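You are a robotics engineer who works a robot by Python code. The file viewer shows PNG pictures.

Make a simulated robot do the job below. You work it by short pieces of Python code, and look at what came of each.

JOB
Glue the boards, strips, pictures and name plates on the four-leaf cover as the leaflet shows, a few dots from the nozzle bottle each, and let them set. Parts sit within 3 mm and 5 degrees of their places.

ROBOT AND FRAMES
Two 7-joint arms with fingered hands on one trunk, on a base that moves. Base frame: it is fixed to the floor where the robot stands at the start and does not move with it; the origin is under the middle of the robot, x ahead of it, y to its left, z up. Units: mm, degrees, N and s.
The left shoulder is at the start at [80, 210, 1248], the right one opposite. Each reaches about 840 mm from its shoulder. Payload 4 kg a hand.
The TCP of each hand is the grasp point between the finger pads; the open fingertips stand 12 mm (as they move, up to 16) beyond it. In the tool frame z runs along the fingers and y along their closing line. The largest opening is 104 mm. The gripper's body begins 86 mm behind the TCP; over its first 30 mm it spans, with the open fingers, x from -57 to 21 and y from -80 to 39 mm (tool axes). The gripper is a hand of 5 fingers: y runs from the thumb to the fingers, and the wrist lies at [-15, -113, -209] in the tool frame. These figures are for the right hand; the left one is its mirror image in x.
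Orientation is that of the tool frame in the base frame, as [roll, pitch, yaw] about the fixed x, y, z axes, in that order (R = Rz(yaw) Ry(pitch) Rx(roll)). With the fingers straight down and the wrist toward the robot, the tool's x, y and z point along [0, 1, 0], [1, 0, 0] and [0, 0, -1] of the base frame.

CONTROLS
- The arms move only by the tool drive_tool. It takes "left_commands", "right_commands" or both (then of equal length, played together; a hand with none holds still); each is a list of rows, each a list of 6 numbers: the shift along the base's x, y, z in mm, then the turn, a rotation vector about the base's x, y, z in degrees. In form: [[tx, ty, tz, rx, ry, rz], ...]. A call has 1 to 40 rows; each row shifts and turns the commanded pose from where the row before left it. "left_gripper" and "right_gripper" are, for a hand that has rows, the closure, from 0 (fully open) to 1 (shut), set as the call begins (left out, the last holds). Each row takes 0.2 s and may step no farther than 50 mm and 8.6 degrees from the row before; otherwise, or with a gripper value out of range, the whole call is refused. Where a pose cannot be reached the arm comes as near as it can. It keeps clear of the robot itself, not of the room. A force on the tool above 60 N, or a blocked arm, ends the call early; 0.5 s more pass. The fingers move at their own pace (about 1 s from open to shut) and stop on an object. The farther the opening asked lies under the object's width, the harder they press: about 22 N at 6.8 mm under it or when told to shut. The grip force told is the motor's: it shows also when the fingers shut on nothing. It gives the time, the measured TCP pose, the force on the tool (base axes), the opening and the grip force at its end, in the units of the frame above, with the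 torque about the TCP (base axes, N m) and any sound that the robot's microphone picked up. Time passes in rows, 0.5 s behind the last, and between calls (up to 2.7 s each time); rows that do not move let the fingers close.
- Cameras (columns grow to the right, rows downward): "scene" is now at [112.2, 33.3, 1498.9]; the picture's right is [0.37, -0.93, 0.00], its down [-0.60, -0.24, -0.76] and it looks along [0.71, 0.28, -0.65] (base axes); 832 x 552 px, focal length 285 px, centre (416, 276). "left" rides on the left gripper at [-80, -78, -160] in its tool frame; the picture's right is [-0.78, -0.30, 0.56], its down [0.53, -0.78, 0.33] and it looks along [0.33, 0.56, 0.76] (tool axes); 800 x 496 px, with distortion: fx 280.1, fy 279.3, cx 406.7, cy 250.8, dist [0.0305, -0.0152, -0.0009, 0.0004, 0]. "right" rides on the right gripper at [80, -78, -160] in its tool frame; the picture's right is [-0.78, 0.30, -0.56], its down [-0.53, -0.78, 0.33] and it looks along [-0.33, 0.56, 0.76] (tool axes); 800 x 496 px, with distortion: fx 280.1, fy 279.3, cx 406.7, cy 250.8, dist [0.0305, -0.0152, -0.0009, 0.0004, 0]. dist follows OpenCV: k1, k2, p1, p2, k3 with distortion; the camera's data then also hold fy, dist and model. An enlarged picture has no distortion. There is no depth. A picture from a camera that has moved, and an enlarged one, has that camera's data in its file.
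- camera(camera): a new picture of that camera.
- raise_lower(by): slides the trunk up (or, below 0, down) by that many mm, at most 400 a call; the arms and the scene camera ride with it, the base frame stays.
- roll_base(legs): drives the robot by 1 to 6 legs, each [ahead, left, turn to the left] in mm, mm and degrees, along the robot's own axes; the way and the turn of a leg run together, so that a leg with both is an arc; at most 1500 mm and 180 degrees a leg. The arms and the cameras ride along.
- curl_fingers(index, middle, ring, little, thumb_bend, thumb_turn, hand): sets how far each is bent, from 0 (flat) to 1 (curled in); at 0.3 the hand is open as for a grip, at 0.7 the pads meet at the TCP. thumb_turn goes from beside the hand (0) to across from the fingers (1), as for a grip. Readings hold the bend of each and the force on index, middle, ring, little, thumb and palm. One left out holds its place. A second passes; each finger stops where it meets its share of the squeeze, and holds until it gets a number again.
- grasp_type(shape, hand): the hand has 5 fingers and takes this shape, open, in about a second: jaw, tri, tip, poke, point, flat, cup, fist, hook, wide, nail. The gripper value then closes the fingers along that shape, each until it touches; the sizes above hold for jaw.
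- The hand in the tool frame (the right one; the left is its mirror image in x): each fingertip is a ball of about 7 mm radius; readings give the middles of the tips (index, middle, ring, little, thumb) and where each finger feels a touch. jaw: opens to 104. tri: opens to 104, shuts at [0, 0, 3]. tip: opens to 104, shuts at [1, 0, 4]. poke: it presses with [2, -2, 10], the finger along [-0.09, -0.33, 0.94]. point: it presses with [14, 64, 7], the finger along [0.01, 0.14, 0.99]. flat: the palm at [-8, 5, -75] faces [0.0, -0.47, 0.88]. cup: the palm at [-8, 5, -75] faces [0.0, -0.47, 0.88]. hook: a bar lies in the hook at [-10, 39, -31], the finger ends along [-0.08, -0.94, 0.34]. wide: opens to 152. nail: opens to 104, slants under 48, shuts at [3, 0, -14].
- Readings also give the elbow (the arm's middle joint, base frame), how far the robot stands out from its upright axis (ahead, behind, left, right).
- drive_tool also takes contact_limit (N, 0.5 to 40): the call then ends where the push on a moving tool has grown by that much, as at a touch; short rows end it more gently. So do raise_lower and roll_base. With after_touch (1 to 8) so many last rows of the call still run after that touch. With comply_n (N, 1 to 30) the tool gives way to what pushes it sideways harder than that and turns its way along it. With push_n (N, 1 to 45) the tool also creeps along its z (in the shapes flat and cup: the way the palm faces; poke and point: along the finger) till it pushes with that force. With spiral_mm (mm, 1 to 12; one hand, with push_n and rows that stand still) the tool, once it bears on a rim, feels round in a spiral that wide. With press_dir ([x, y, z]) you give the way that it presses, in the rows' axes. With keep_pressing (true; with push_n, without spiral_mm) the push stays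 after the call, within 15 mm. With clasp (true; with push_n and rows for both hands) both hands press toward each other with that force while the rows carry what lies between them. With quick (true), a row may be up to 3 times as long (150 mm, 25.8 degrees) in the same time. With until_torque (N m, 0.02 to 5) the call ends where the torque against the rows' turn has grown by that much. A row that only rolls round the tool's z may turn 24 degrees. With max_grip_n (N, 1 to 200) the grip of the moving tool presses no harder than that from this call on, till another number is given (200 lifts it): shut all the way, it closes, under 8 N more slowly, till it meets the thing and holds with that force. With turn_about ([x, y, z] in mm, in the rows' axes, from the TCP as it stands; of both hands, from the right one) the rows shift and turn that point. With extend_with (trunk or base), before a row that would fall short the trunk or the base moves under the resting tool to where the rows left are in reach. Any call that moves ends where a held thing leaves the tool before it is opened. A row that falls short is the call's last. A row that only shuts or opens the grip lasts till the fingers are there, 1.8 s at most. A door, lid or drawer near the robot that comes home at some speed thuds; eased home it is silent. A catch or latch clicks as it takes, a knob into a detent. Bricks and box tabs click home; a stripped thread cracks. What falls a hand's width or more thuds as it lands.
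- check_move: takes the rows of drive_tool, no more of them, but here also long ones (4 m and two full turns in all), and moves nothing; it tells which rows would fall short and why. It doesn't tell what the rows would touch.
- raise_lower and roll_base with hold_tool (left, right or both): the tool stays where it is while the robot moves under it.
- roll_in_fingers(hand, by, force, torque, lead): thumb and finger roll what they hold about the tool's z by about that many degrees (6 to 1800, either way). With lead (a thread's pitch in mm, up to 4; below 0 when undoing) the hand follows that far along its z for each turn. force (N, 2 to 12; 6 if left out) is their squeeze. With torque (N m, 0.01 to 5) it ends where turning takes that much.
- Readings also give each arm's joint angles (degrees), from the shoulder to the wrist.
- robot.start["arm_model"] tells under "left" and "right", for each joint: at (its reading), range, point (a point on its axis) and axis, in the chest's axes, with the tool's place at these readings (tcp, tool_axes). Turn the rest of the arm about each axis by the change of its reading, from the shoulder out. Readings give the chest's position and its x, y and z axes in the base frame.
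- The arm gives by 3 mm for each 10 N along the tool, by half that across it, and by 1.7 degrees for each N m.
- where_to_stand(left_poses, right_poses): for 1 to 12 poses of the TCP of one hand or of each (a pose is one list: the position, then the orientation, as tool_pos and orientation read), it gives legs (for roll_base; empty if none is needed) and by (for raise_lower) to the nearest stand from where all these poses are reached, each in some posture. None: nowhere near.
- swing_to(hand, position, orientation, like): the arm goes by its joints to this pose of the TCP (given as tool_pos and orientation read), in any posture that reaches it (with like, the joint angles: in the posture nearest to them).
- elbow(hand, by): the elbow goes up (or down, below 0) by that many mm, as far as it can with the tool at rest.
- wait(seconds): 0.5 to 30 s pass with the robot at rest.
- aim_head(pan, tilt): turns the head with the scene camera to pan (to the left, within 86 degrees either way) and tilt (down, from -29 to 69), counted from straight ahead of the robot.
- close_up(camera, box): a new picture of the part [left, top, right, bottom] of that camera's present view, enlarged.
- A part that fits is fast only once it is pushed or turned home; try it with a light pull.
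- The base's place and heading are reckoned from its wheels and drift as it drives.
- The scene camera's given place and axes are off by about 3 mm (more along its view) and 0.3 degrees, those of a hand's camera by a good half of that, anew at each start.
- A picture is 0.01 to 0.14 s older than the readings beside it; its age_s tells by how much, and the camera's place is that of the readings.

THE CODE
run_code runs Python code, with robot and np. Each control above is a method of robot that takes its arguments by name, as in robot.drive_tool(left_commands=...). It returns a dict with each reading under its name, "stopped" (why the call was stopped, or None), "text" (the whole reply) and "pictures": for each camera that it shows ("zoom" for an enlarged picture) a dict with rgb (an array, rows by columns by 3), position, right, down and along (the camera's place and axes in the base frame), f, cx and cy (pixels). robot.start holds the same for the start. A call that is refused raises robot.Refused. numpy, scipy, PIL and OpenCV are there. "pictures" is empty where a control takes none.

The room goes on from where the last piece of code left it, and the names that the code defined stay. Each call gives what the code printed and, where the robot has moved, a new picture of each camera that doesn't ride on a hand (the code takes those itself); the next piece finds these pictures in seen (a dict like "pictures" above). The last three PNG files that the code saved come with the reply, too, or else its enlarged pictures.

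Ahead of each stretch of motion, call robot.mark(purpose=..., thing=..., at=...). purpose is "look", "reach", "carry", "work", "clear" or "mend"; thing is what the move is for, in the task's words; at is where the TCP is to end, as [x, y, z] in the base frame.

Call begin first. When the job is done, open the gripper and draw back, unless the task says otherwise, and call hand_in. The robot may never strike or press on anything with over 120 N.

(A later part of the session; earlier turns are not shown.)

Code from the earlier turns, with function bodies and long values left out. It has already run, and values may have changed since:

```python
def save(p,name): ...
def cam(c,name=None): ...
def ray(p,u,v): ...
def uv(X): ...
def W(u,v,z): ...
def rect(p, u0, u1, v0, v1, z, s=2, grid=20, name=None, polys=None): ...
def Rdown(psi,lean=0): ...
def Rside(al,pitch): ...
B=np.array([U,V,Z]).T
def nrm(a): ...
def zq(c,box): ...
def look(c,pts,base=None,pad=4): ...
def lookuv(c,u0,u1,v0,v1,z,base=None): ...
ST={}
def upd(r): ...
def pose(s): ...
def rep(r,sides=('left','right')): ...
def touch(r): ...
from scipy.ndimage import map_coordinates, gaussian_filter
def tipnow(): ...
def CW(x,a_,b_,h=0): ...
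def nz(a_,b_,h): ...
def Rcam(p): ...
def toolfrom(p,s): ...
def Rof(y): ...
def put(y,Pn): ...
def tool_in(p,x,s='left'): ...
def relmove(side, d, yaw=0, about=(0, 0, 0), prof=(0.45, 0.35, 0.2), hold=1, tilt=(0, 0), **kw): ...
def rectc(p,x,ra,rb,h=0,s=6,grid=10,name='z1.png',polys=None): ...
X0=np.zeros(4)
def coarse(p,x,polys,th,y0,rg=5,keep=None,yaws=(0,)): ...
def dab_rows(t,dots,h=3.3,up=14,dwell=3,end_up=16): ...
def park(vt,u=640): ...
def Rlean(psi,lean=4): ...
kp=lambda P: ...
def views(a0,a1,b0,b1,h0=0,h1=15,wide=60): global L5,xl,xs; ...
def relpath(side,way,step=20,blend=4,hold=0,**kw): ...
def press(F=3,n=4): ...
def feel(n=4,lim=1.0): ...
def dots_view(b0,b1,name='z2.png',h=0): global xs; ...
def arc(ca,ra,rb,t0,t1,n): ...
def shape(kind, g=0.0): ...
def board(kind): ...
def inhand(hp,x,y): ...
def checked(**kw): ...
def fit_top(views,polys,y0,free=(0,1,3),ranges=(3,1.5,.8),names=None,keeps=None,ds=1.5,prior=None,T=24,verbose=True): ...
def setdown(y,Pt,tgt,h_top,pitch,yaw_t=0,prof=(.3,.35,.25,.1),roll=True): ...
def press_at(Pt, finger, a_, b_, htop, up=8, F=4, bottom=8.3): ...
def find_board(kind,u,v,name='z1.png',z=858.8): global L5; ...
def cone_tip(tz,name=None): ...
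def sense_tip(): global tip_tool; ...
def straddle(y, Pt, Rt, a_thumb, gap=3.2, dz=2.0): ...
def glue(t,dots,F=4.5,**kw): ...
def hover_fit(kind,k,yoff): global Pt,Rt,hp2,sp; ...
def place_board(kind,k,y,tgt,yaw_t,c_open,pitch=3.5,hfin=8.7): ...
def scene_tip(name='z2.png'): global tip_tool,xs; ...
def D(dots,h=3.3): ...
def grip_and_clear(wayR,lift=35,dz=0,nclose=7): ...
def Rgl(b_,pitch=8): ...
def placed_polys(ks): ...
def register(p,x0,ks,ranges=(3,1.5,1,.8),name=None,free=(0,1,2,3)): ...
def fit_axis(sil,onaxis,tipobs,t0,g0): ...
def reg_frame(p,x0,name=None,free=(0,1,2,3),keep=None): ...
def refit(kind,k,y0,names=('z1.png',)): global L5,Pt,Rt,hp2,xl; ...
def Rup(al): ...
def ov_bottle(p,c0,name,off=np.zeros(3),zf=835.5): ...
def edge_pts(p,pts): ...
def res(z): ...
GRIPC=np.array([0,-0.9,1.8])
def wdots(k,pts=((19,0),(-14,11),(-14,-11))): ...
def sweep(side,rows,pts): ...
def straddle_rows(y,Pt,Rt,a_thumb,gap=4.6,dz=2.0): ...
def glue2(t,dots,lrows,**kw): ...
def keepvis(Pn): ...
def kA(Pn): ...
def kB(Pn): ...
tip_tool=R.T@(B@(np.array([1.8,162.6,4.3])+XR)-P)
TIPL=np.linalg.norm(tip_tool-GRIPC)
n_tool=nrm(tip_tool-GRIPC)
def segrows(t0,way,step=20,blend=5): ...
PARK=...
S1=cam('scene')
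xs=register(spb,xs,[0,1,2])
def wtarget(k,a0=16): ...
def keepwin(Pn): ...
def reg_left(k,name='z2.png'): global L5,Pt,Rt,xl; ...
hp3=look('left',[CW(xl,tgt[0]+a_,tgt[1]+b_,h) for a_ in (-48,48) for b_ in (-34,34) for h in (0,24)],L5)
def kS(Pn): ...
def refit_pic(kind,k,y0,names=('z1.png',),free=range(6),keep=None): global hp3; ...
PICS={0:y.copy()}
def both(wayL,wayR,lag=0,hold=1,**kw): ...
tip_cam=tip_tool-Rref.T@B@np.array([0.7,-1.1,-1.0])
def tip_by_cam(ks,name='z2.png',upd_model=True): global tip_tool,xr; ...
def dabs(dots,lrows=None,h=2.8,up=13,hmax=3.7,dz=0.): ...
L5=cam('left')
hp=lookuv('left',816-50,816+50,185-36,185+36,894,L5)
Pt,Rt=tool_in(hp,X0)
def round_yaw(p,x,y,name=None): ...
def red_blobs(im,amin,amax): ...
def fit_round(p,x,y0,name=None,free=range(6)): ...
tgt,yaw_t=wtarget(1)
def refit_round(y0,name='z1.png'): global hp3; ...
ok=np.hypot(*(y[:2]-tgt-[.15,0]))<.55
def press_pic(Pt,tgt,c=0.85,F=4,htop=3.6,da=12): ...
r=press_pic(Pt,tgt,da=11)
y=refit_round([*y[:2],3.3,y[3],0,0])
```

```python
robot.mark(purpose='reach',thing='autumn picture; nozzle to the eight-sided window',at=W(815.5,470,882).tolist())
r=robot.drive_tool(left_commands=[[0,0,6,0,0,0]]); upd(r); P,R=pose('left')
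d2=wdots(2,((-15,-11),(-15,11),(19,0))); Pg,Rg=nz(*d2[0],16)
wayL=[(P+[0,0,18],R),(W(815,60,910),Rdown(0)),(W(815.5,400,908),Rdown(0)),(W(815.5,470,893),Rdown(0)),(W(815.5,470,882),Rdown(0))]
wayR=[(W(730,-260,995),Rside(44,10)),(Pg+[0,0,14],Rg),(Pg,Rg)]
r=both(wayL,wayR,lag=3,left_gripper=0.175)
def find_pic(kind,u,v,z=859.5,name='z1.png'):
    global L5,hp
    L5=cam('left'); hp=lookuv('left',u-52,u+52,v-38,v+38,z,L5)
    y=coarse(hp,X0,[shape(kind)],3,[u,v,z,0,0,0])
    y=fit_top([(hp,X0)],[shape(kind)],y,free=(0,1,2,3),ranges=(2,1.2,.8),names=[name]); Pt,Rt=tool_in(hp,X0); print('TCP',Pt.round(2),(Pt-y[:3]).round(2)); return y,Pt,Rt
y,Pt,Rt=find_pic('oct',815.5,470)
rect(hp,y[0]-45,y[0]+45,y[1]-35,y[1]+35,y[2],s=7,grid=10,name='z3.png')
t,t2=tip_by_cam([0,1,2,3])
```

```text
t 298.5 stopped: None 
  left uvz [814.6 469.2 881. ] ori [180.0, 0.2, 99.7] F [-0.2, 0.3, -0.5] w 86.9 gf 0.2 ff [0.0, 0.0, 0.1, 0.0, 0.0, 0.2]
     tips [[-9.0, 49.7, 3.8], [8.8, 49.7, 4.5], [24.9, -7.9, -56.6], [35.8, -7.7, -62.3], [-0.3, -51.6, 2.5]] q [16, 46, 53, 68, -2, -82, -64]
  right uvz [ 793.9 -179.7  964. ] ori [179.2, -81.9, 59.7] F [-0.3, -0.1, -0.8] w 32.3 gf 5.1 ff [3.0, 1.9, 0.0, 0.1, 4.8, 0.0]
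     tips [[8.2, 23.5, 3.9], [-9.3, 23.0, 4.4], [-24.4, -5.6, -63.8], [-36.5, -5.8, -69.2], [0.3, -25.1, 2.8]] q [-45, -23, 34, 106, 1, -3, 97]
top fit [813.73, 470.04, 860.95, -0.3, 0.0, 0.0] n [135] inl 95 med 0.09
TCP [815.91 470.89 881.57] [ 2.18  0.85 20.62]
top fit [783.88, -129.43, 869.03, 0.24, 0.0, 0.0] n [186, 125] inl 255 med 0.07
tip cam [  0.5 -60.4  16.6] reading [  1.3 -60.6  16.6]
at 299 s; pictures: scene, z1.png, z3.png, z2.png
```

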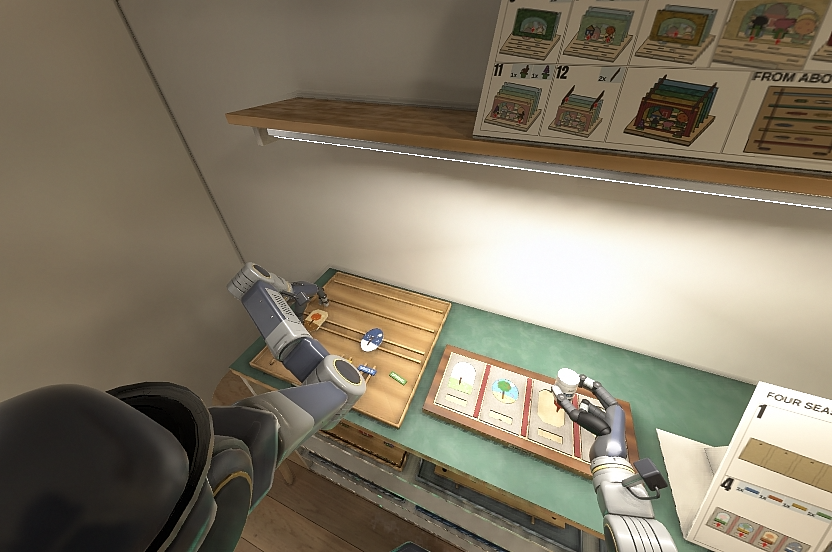

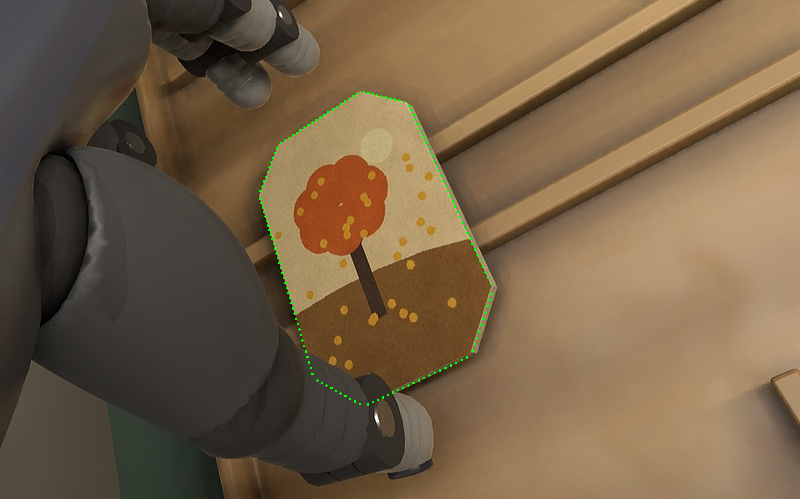

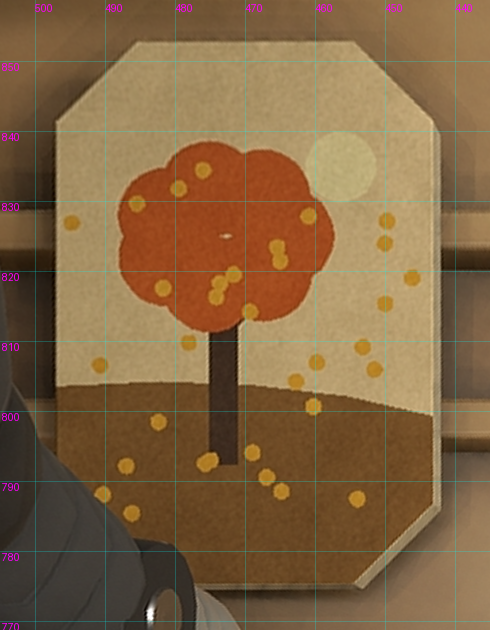

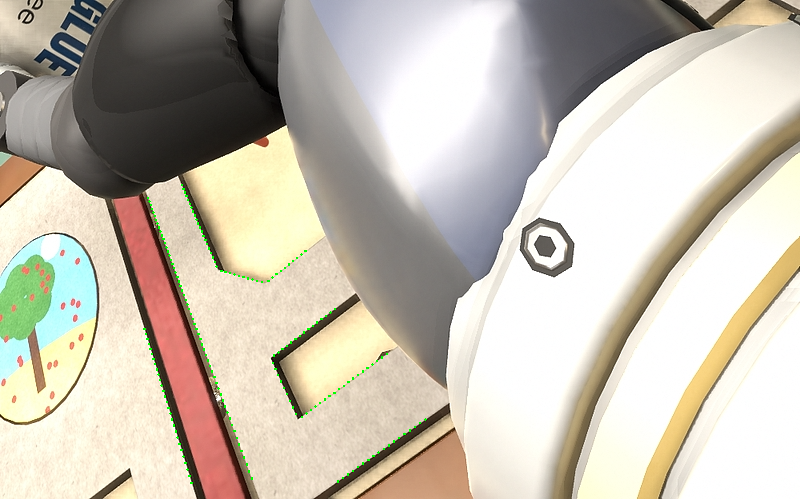

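```python
y=fit_top([(hp,X0)],[shape('oct')],[814.3,470.4,859.5,-.1,0,0],free=(0,1,2,3),ranges=(1.2,.8,.6),names=['z1.png'],T=13); print(Pt-y[:3])
TOCT=rect(hp,y[0]-40,y[0]+40,y[1]-28,y[1]+28,y[2],s=6); YOCT=y.copy()
tz2=zq('right',[455,335,515,385]); save(tz2,'z3.png')
def tip_pixel(tz):
    im=gaussian_filter(np.asarray(tz['rgb']).astype(float),(1,1,0)); m=((im[...,0]>1.6*im[...,1])&(im[...,0]>90)&(im[...,0]>2*im[...,2])); m[:120]=0; m[300:]=0; m[:,:300]=0; m[:,520:]=0
    xy=np.argwhere(m)[:,::-1]+.5; d=nrm(np.array([.87,.49])); s=xy@d; c=xy[s>s.max()-22].mean(0); return c+d*(s.max()-12-c@d)
print(tip_pixel(tz2))
```

```text
top fit [813.96, 470.2, 860.63, -0.14, 0.0, 0.0] n [135] inl 105 med 0.08
[ 1.9499726   0.69024654 20.94146385]
[412.45630148 205.87965558]
at 299 s; pictures: z1.png, z3.png
```

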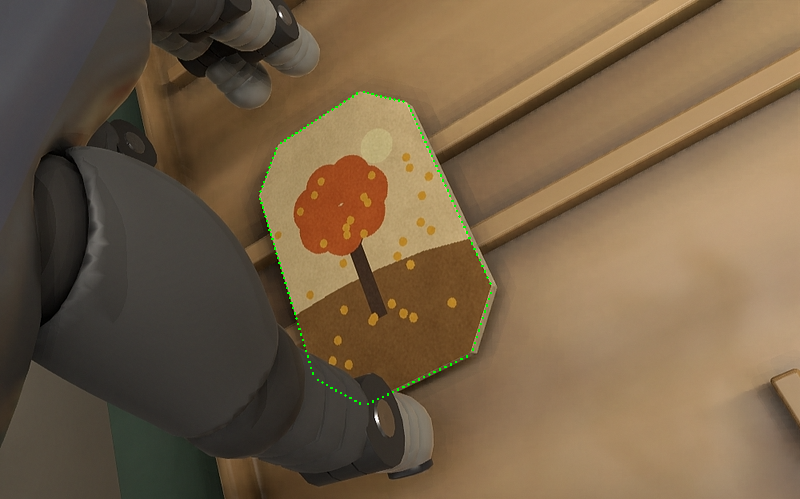

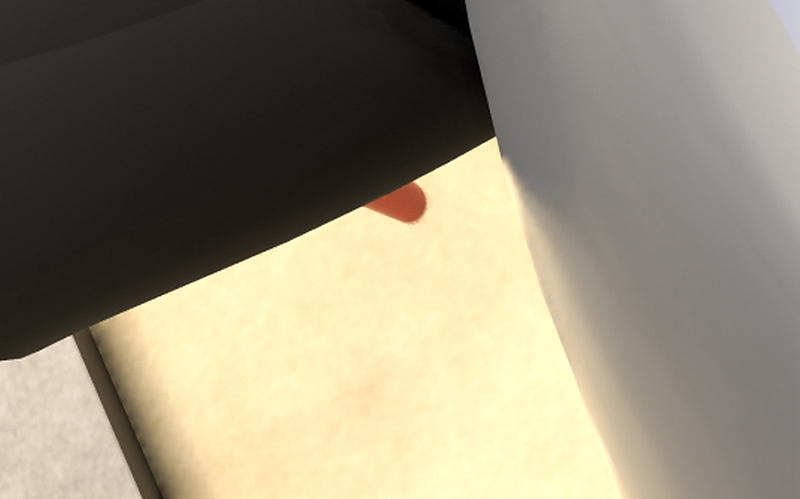

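```python
TIP0=dict(px=np.array([436.,192.]),tool=tip_tool.copy(),cam=tip_cam.copy())
def update_tip():
    global tip_tool,tip_cam,n_tool
    tz=zq('right',[455,335,515,385]); px=tip_pixel(tz); Pc,Rc=toolfrom(tz,'right')
    def hit(q):
        o,d=ray(tz,*q); o=Rc.T@(o-Pc)-GRIPC; d=Rc.T@d; bq=o@d; return o+d*(-bq+np.sqrt(bq*bq-o@o+TIPL**2))+GRIPC
    dl=hit(px)-hit(TIP0['px']); tip_tool=TIP0['tool']+dl; tip_cam=TIP0['cam']+dl; n_tool=nrm(tip_tool-GRIPC); print('tip px',px.round(0),'shift',dl.round(1),'now',tipnow()); return dl
update_tip()
y=fit_top([(hp,X0)],[shape('oct')],[814.3,470.4,860.0,-.1,0,0],free=(0,1,3),ranges=(1.2,.8,.6),T=13)
lr,tg=straddle_rows(y,Pt,Rt,-39,gap=4.4,dz=1.9); print(tg)
dd=D(d2,3)
robot.mark(purpose='work',thing='three glue dots in the eight-sided window; left fingers astride the autumn picture',at=nz(*dd[-1],3)[0].tolist())
r=dabs(dd,lr,dz=0.3)
L5=cam('left'); hp=lookuv('left',816-55,816+55,470-36,470+36,860,L5)
y=fit_top([(hp,X0)],[shape('oct')],y,free=(0,1,2,3),ranges=(2,1.2,.8),names=['z1.png'],T=13); Pt,Rt=tool_in(hp,X0); print(Pt,Pt-y[:3])
sp=look('scene',[CW(xs,a_,b_,hh) for a_ in (-85,85) for b_ in (-100,0) for hh in (0,10)],S1); rectc(sp,xs,(-80,80),(-100,0),0,5,10,'z2.png')
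tz2=zq('right',[455,335,535,425]); save(tz2,'z3.png')
```

```text
tip px [412. 206.] shift [-0.1 -0.9  2.3] now [  2.  -58.3  16.1]
top fit [814.39, 470.44, 860.0, -0.08, 0.0, 0.0] n [135] inl 113 med 0.09
[814.28611362 470.63645784 861.9       ]
dab [  0.8 -62.4   3. ]  299.8
dab [  2.  -40.4   3.1]  301.0
dab [ 33.4 -52.6   1.4]  302.6
[3.0, 1.9, 0.0, 0.1, 4.8, 0.1]
top fit [815.3, 469.98, 859.27, 0.1, 0.0, 0.0] n [114] inl 101 med 0.08
[816.11003302 470.00780585 861.8111828 ] [0.80594479 0.0285319  2.53710511]
at 303 s; pictures: scene, z1.png, z2.png, z3.png
```

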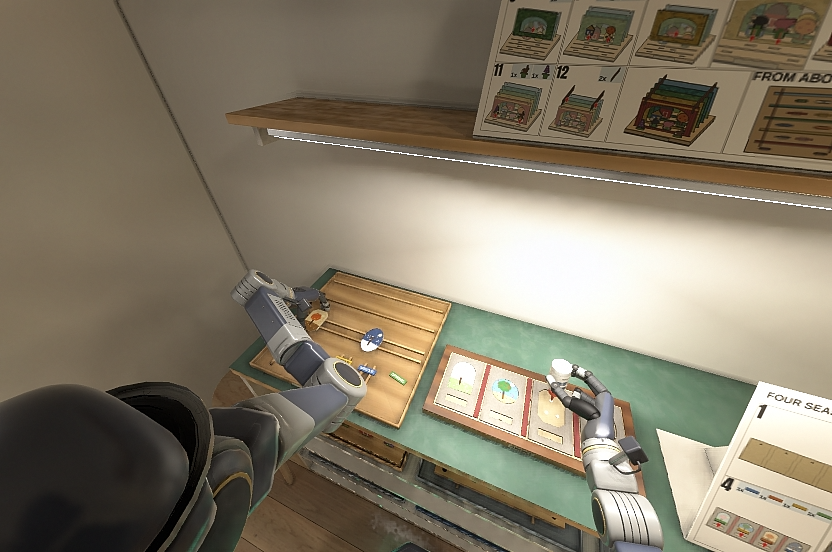

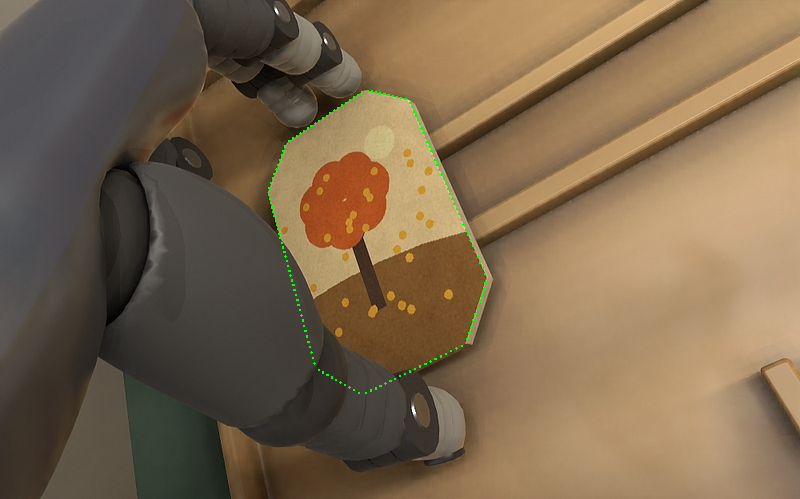

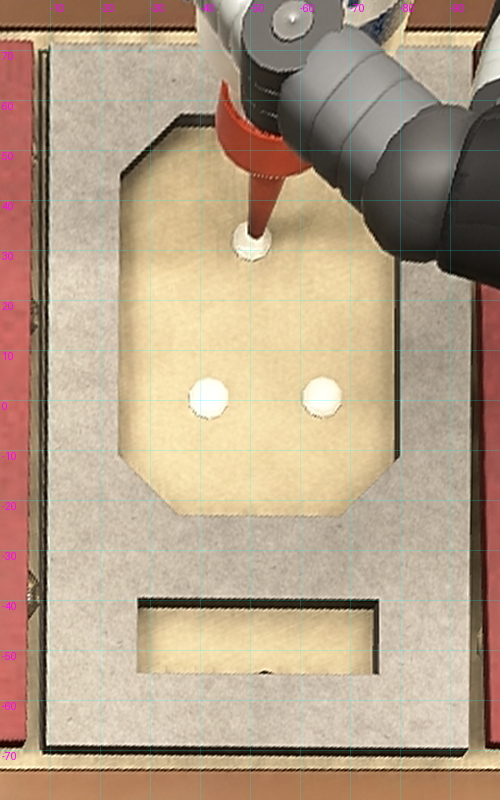

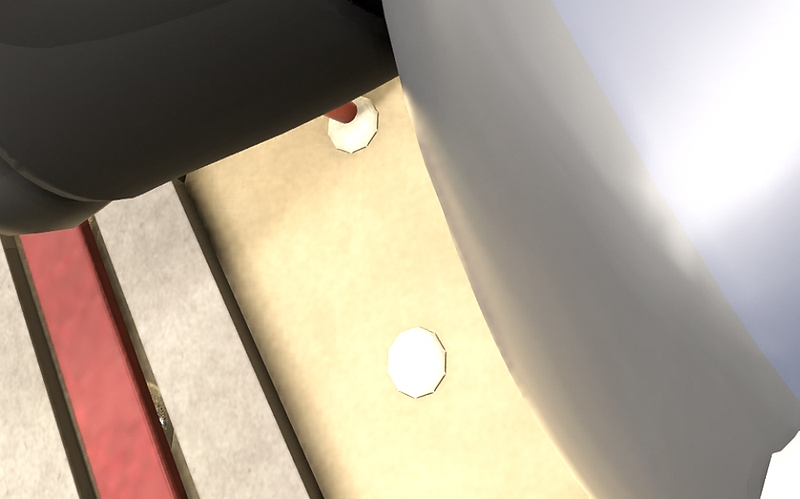

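```python
P,R=pose('right'); wayR=[(P+[0,0,34],R)]+PARK[2]
robot.mark(purpose='carry',thing='autumn picture off its rails; bottle out of the way',at=(pose('left')[0]+[0,0,35]).tolist())
r=grip_and_clear(wayR,lift=35,dz=-0.6)
L5=cam('left'); hp=lookuv('left',816-55,816+55,470-36,470+36,894,L5); Pt,Rt=tool_in(hp,X0)
y=coarse(hp,X0,[shape('oct')],3,[Pt[0]-1,Pt[1],Pt[2]-1.8,0,0,0],rg=3)
y=fit_top([(hp,X0)],[shape('oct')],y,free=range(6),ranges=(2,1.2,.8),names=['z1.png'],prior=[0,0,.1,0,.05,.2],T=14); print(Pt,y[:3]-Pt)
```

```text
t 305.7 stopped: None 
  left uvz [815.2 468.1 897. ] ori [-179.9, 0.3, 99.7] F [-0.4, -0.4, 0.5] w 76.1 gf 5.1 ff [1.4, 2.5, 0.1, 0.0, 3.6, 0.0]
     tips [[-8.7, 43.9, 4.0], [8.6, 42.3, 3.8], [25.0, -7.1, -63.8], [37.2, -6.4, -68.6], [0.4, -46.4, 3.1]] q [16, 48, 53, 70, -3, -84, -63]
['left_touch: [[-9.2, 38.3, 3.9], [9.0, 38.2, 5.0], -, -, [-0.4, -40.4, 5.9]]', 'right_touch: [[7.8, 17.5, 3.5], [-8.9, 18.2, 3.0], -, -, [-0.6, -18.7, 1.7]]']
top fit [811.14, 468.96, 894.17, 1.53, -2.3, -0.27] n [112] inl 91 med 0.07
[814.56129494 469.33704733 896.68179699] [-3.42311766 -0.37300452 -2.51051057]
at 306 s; pictures: scene, z1.png
```

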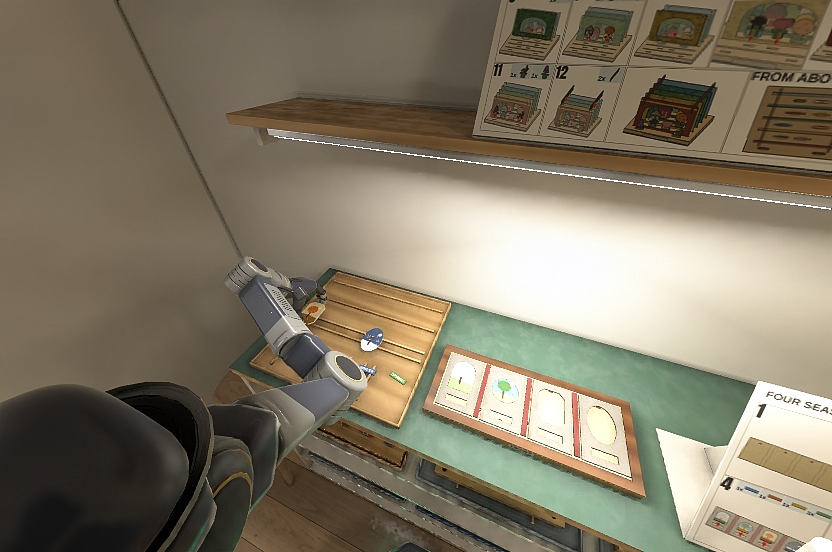

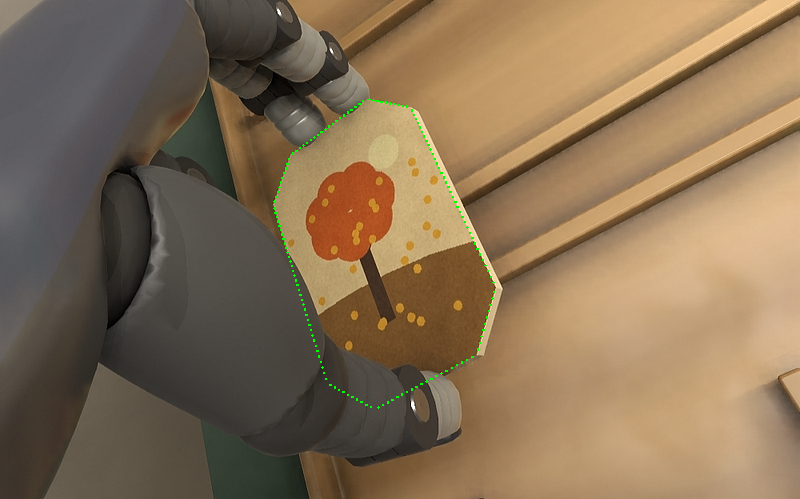

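```python
rel=y[:3]-Pt; xl=np.array([782.4,-130.6,863.3,0.1])
tgt,yaw_t=wtarget(2); Pd=W(xl[0]+tgt[0]-rel[0]-.5,xl[1]+tgt[1]-rel[1],xl[2]+22); P,R=pose('left')
robot.mark(purpose='carry',thing='autumn picture into the eight-sided window',at=(Pd-[0,0,6]).tolist())
Rl=Rdown(0.3+yaw_t-y[3])
r=checked(left=[(W(815,380,906),Rl),(W(808,-80,906),Rl),(Pd+[0,0,9],Rl),(Pd,Rl)],hold=1,step=45); touch(r)
def refit_pic(kind,k,y0,names=('z1.png',),free=range(6),keep=None,T=20,prior=None):
    global hp3
    reg_left(k,'z2.png')
    hp3=look('left',[CW(xl,tgt[0]+a_,tgt[1]+b_,h) for a_ in (-48,48) for b_ in (-34,34) for h in (0,20)],L5); save(hp3,'z3.png')
    if y0 is None: y0=coarse(hp3,xl,[shape(kind)],3,[*(Pt+rel),yaw_t,0,0],rg=2.5,yaws=(-1.5,0,1.5))
    y=fit_top([(hp3,xl)],[shape(kind)],y0,free=free,ranges=(2,1.2,.8),names=list(names),keeps=[keep],T=T,prior=prior); print('  off',(y[:2]-tgt).round(2),'yaw',round(y[3]-yaw_t,2),'rel',(y[:3]-Pt).round(2)); return y
y=refit_pic('oct',2,None)
```

```text
t 310.2 stopped: stopped in row 18 (left hand): the held thing left the tool; the commanded pose is now the measured one 
  left uvz [ 800.2 -182.   885.2] ori [180.0, -0.1, 97.5] F [0.4, -0.1, -0.7] w 57.1 gf 0.0 ff [0.0, 0.0, 0.0, 0.0, 0.0, 0.0]
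     tips [[-9.0, 34.9, 4.0], [8.9, 33.5, 3.6], [24.6, -6.7, -55.4], [37.3, -7.4, -61.9], [-0.1, -38.7, 3.5]] q [-68, 42, 37, 67, -44, -70, 33]
['right_touch: [[7.9, 18.2, 3.2], [-9.4, 19.2, 2.9], -, -, [-0.4, -20.2, 2.0]]']
reg [ 7.8287e+02 -1.3000e+02  8.6363e+02  2.1000e-01]
TCP [ 18.37 -50.89  21.79]
top fit [11.04, -55.34, 18.53, -0.76, -0.7, 0.65] n [93] inl 70 med 0.12
  off [-4.36 -4.31] yaw -0.31 rel [-7.33 -4.45 -3.26]
at 312 s; pictures: scene, z2.png, z3.png, z1.png
```

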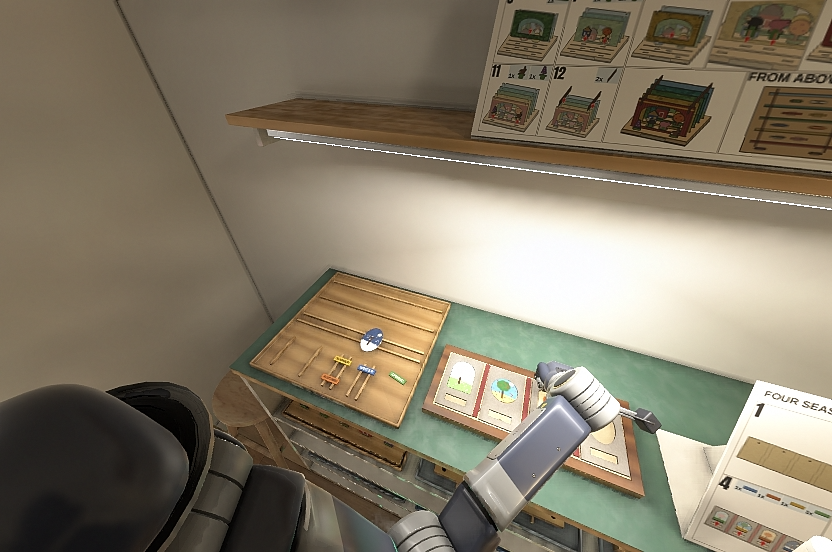

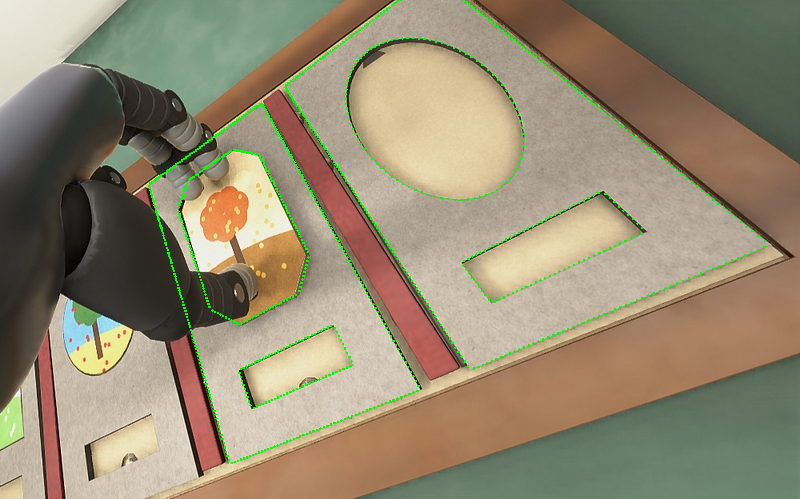

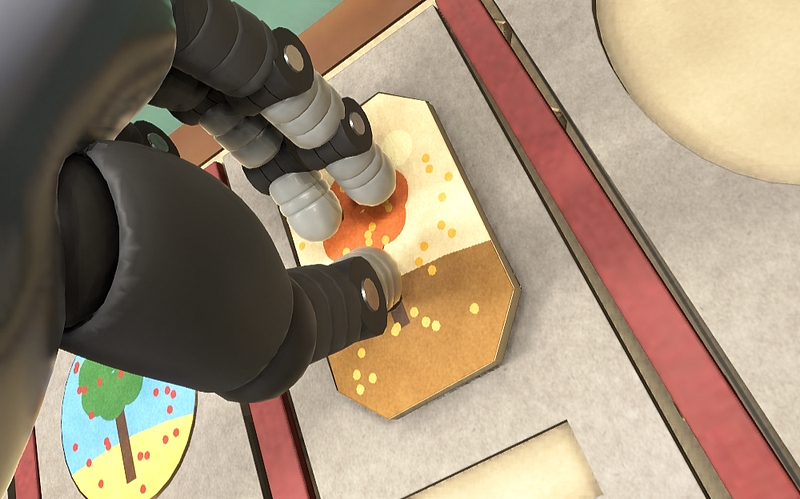

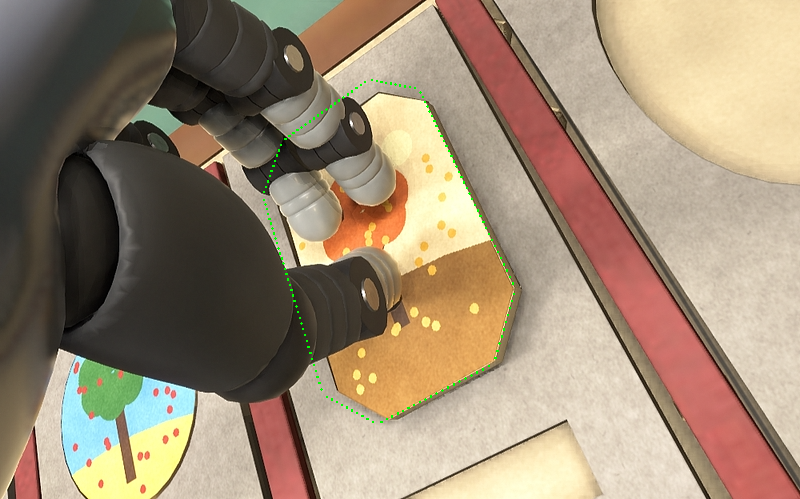

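```python
def kvis(Pn): return ((Pn[:,1]<-8)|(Pn[:,0]<-18))
for y0 in ([tgt[0]-1,tgt[1]-1,4.8,yaw_t,-3,0],[tgt[0]-1.5,tgt[1]-.5,4.8,yaw_t,0,2]):
    y=fit_top([(hp3,xl)],[shape('oct')],y0,free=range(6),ranges=(2,1.2,.8),names=['z1.png'],keeps=[kvis],T=16); print((y[:2]-tgt).round(2),y[3]-yaw_t)
rectc(hp3,xl,(-35,65),(-90,-15),3,8,10,'z2.png')
zz=look('left',[CW(xl,tgt[0]+a_,tgt[1]+b_,h) for a_ in (-45,-10) for b_ in (-32,32) for h in (0,8)],L5); save(zz,'z3.png')
```

```text
top fit [13.05, -52.64, 7.5, -0.25, -4.01, 2.91] n [97] inl 95 med 0.05
[-2.35 -1.62] 0.2011783920304321
top fit [13.04, -52.66, 7.54, -0.2, -4.06, 2.98] n [97] inl 95 med 0.03
[-2.36 -1.64] 0.2501015351631893
at 312 s; pictures: z1.png, z2.png, z3.png
```

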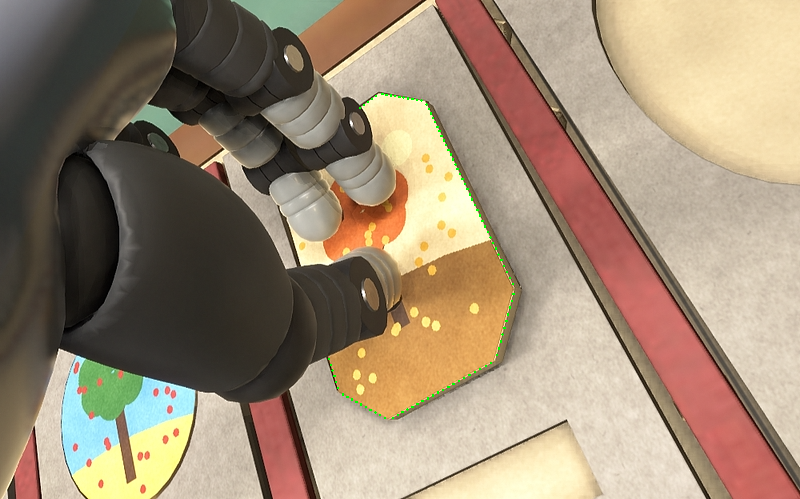

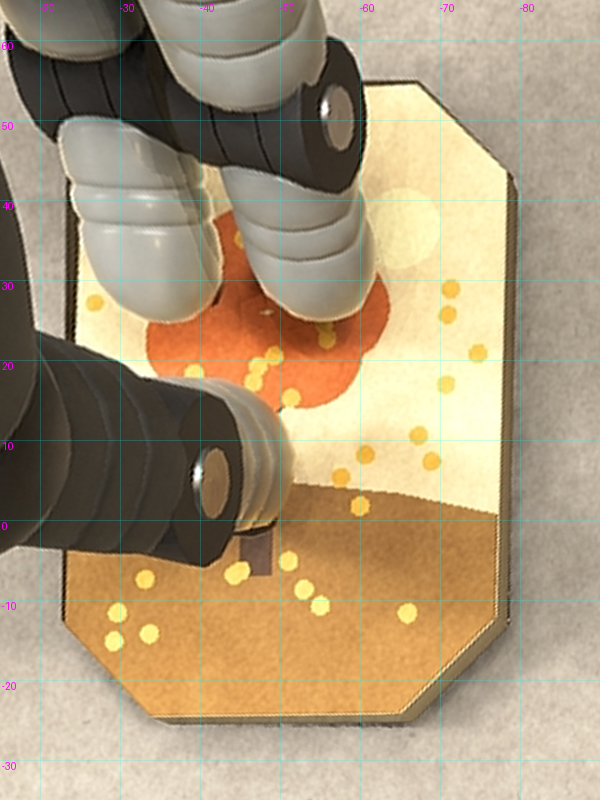

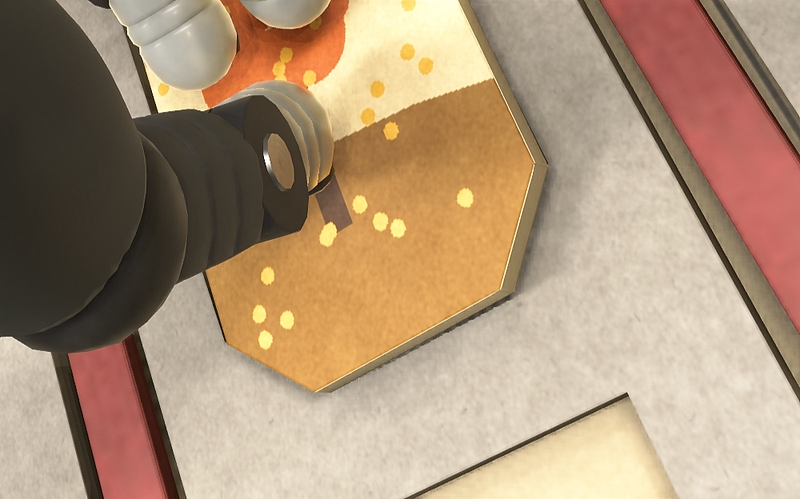

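```python
robot.mark(purpose='mend',thing='slide the autumn picture into its window',at=(pose('left')[0]+B@[3,2,-6]).tolist())
rows=[[0]*6]*2+[list(B@[.8,.55,0])+[0,0,0]]*4+[[0]*6]
r=robot.drive_tool(left_commands=rows,push_n=1.5); rep(r,['left']); touch(r)
y=refit_pic('oct',2,[tgt[0]-.8,tgt[1]-.5,5,yaw_t,-1,1],keep=kvis,T=16)
```

```text
t 313.9 stopped: None 
  left uvz [ 802.8 -179.4  881.2] ori [180.0, -0.1, 97.5] F [-1.0, 0.3, -0.3] w 0.0 gf 4.9 ff [0.0, 0.0, 0.1, 0.0, 0.0, 0.0]
     tips [[-8.0, 2.9, 4.3], [7.9, 3.7, 4.3], [24.8, -4.7, -64.4], [37.7, -5.9, -68.8], [-0.2, -6.5, 2.9]] q [-68, 42, 37, 67, -44, -70, 33]
['right_touch: [[8.0, 17.9, 2.9], [-8.8, 17.9, 3.2], -, -, [0.4, -19.6, 2.2]]']
reg [ 7.8180e+02 -1.3051e+02  8.6444e+02  1.1000e-01]
TCP [ 21.13 -48.76  17.49]
top fit [13.13, -52.61, 7.5, -0.29, -4.04, 2.89] n [97] inl 96 med 0.04
  off [-2.26 -1.58] yaw 0.16 rel [-8.   -3.85 -9.99]
at 314 s; pictures: scene, z2.png, z3.png, z1.png
```

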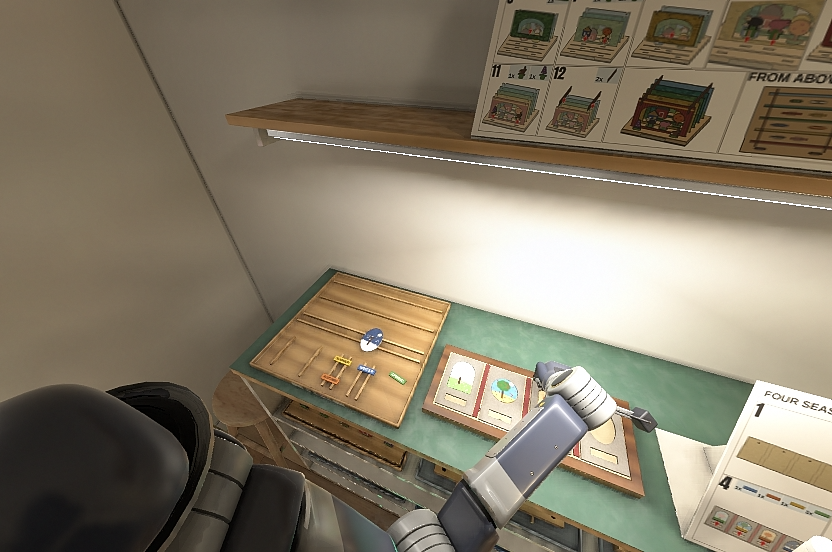

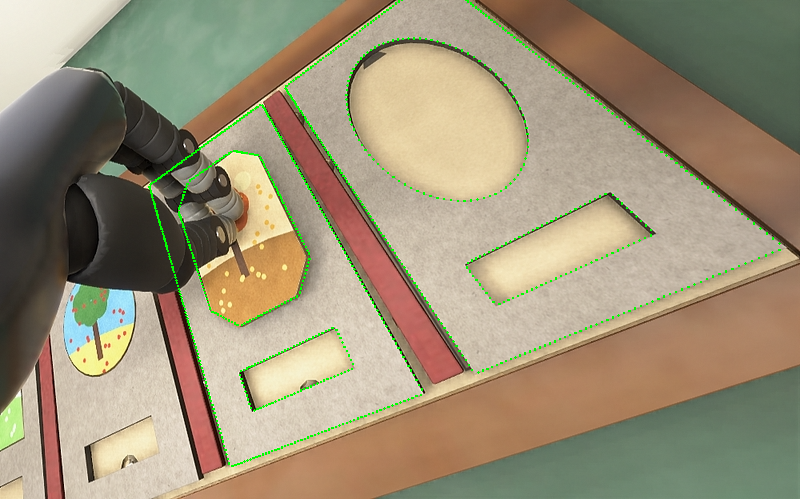

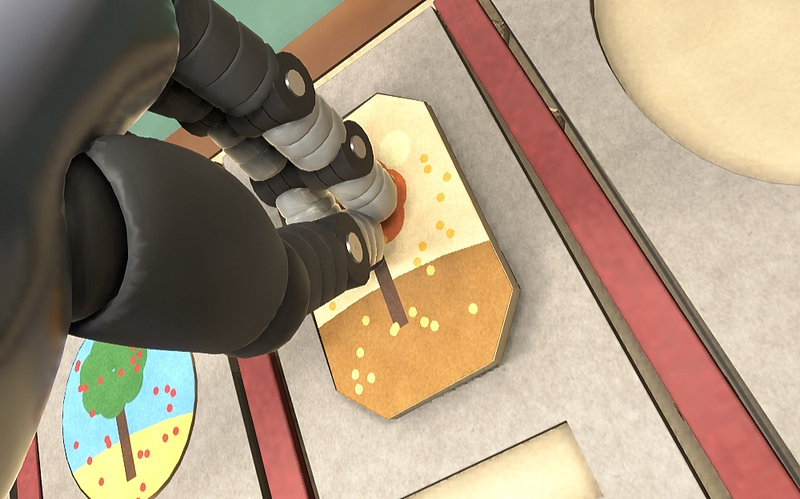

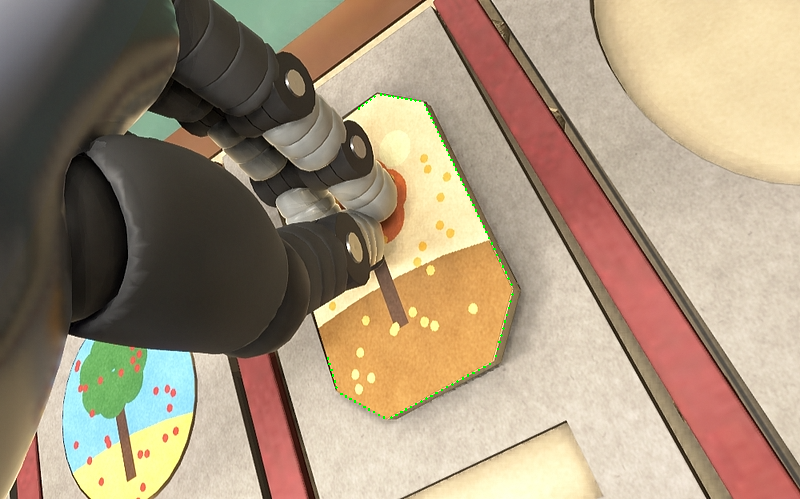

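```python
r=robot.drive_tool(left_commands=[[0,0,-.9,0,0,0]]*2+[[0]*6]*2,push_n=2); rep(r,[]); print(uv(pose('left')[0]),r['left_wrist_force'],r['left_finger forces']); touch(r)
y=refit_pic('oct',2,y,keep=kvis,T=16)
```

```text
t 315.1 stopped: None 
[ 803.2 -179.8  881.1] [-1.1, 0.1, 2.2] [0.0, 0.1, 0.1, 0.0, 0.0, 0.1]
['right_touch: [[7.8, 18.0, 2.8], [-9.0, 18.1, 3.1], -, -, [-0.2, -20.4, 2.1]]']
reg [ 7.8164e+02 -1.2961e+02  8.6396e+02  2.9000e-01]
TCP [ 21.44 -48.99  17.28]
top fit [13.31, -52.64, 7.34, -0.29, -4.17, 2.88] n [97] inl 96 med 0.01
  off [-2.09 -1.61] yaw 0.16 rel [-8.14 -3.65 -9.94]
at 315 s; pictures: scene, z2.png, z3.png, z1.png
```

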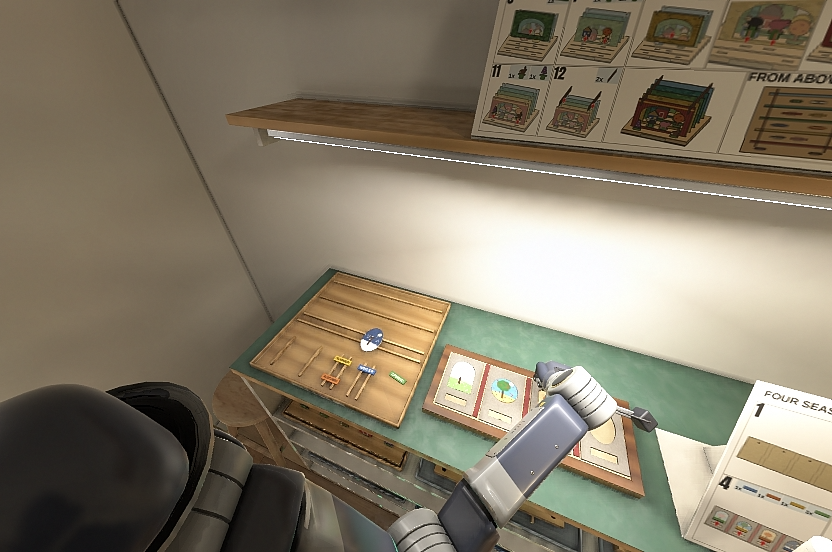

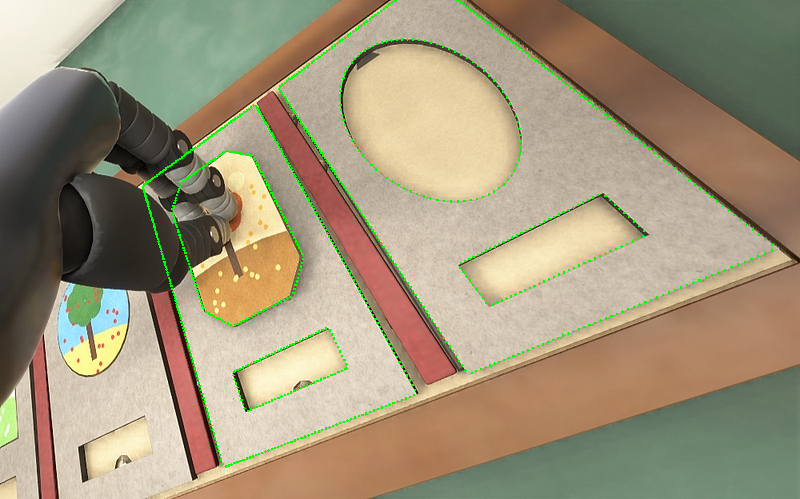

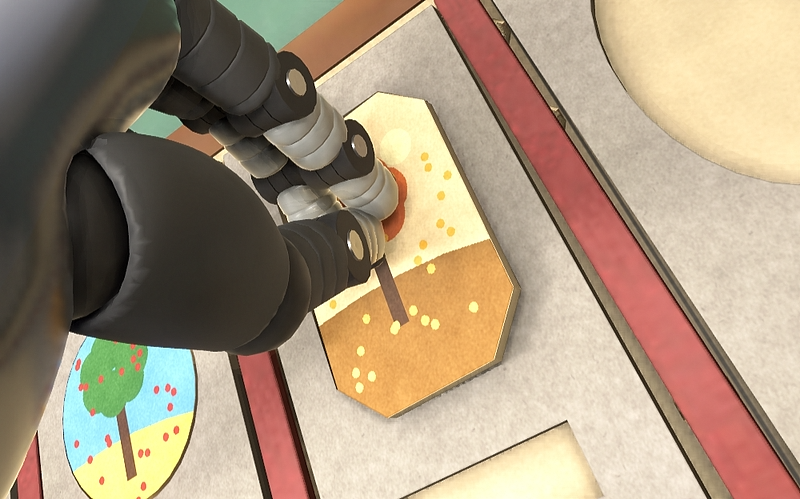

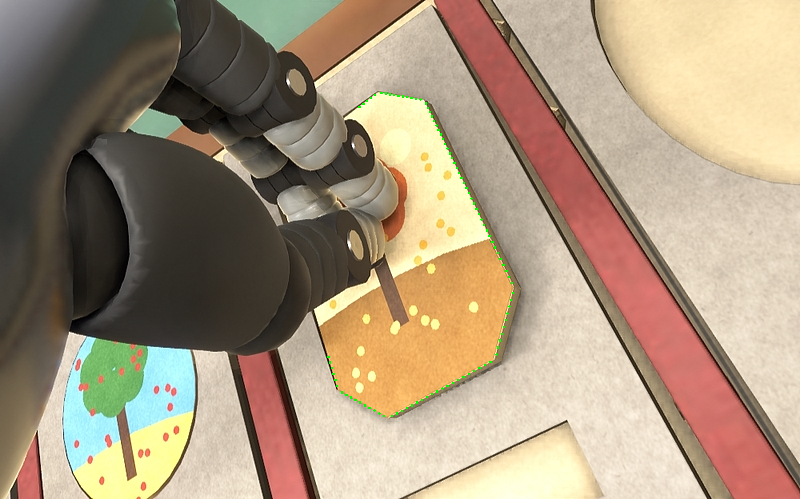

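```python
rows=[list(B@[.75,.5,0])+[0,0,0]]*4+[[0]*6]
r=robot.drive_tool(left_commands=rows,push_n=2.5); rep(r,[]); print(uv(pose('left')[0]),r['left_wrist_force'],r['left_finger forces']); touch(r)
y=refit_pic('oct',2,[tgt[0]-1,tgt[1]-.8,5.5,yaw_t,-2,1.5],keep=kvis,T=16)
```

```text
t 316.4 stopped: None 
[ 804.7 -178.3  880.3] [-1.2, -0.3, 4.3] [0.0, 0.0, 0.1, 0.0, 8.4, 0.0]
['left_touch: [-, -, -, -, [-1.1, -5.1, 7.1]]', 'right_touch: [[7.5, 17.9, 2.5], [-9.3, 16.7, 3.3], -, -, [0.0, -19.4, 1.8]]']
reg [ 7.8287e+02 -1.3066e+02  8.6220e+02  1.4000e-01]
TCP [ 24.15 -47.17  16.93]
top fit [13.58, -52.55, 7.4, -0.27, -4.26, 2.98] n [97] inl 96 med 0.02
  off [-1.82 -1.52] yaw 0.18 rel [-10.58  -5.38  -9.53]
at 316 s; pictures: scene, z2.png, z3.png, z1.png
```

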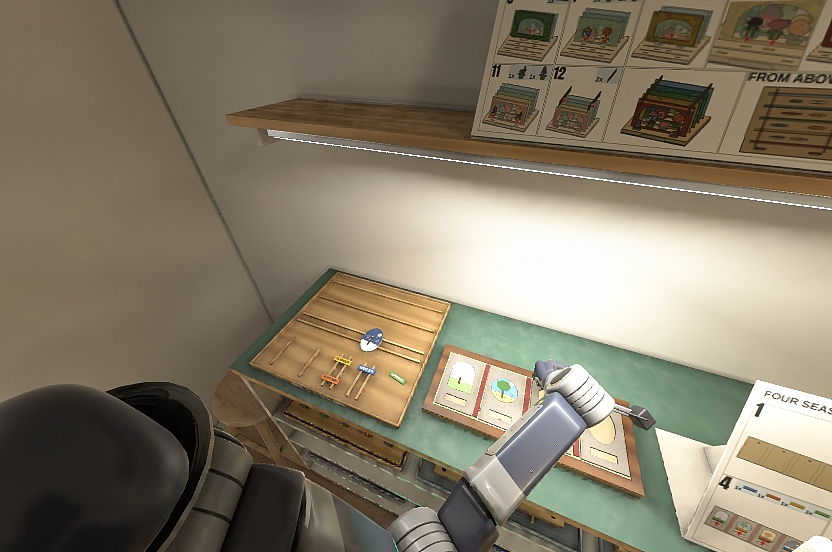

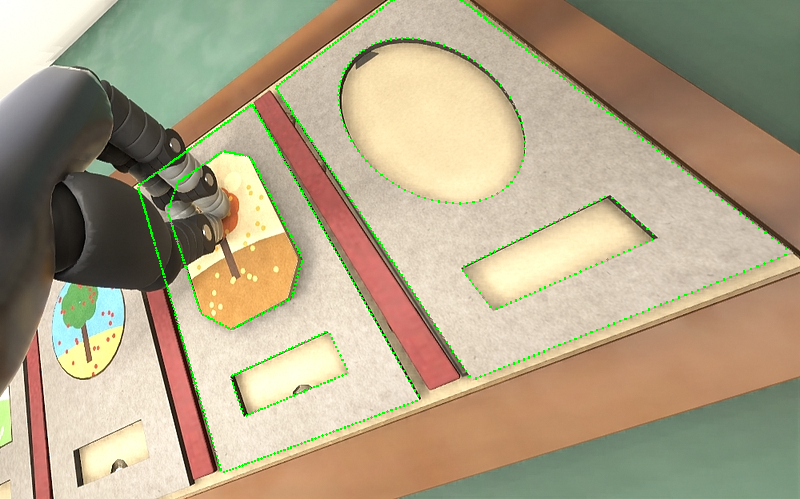

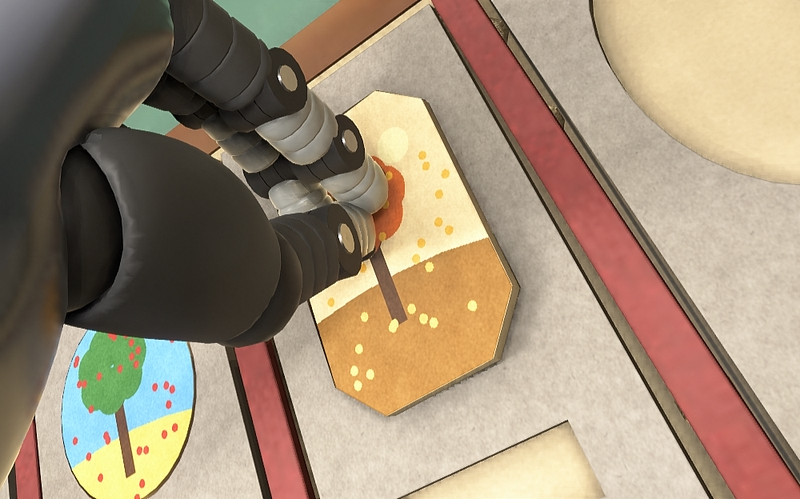

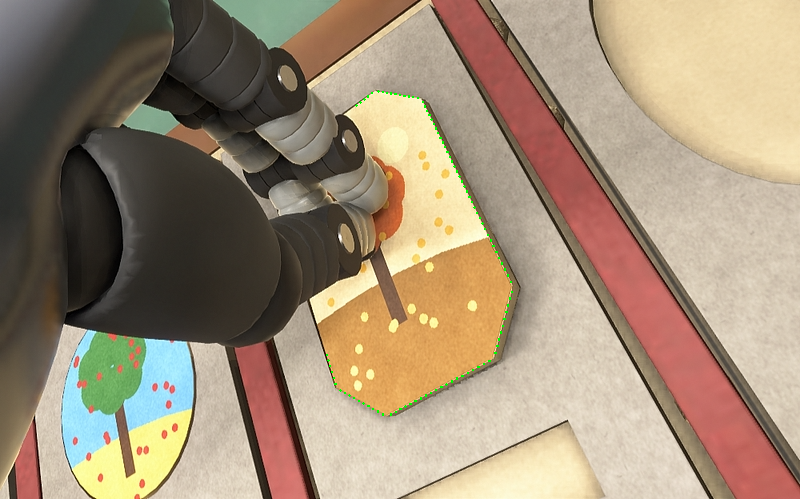

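```python
robot.mark(purpose='mend',thing='nudge the autumn picture into its window by its raised corner',at=CW(xl,24,-78,15).tolist())
r=robot.drive_tool(left_commands=[[0,0,6,0,0,0]]); upd(r)
P,R=pose('left'); th_=Rt@np.array([0,-46,3.0]); st=np.array([-25.2,-83.5,0])-[th_[0],th_[1],0]; print(st)
d=st-[Pt[0],Pt[1],0]
r=relpath('left',[(d[0]*.5,d[1]*.5,3),(d[0],d[1],2),(d[0],d[1],-5.0)],step=9,hold=1,left_gripper=0.27); print(r['left_fingertips'],r['left_finger forces'])
y=refit_pic('oct',2,y,keep=lambda Pn:(Pn[:,0]>-15),T=16); print('thumb',Pt+Rt@np.array(ST['left_fingertips'][4]))
```

```text
[ 20.7619476  -85.23812669   0.        ]
[[-9.8, 44.3, 4.4], [8.8, 44.8, 4.2], [25.4, -6.4, -54.7], [36.3, -9.0, -61.7], [-0.6, -45.9, 3.3]] [0.1, 0.0, 0.1, 0.0, 0.0, 0.1]
reg [ 7.8148e+02 -1.3099e+02  8.6290e+02  1.3000e-01]
TCP [ 20.77 -84.01  16.21]
top fit [13.62, -52.55, 7.07, -0.62, -4.21, 2.46] n [54] inl 52 med 0.02
  off [-1.78 -1.52] yaw -0.17 rel [-7.15 31.46 -9.13]
thumb [-25.10952016 -82.96183418  12.80081913]
at 320 s; pictures: scene, z2.png, z3.png, z1.png
```

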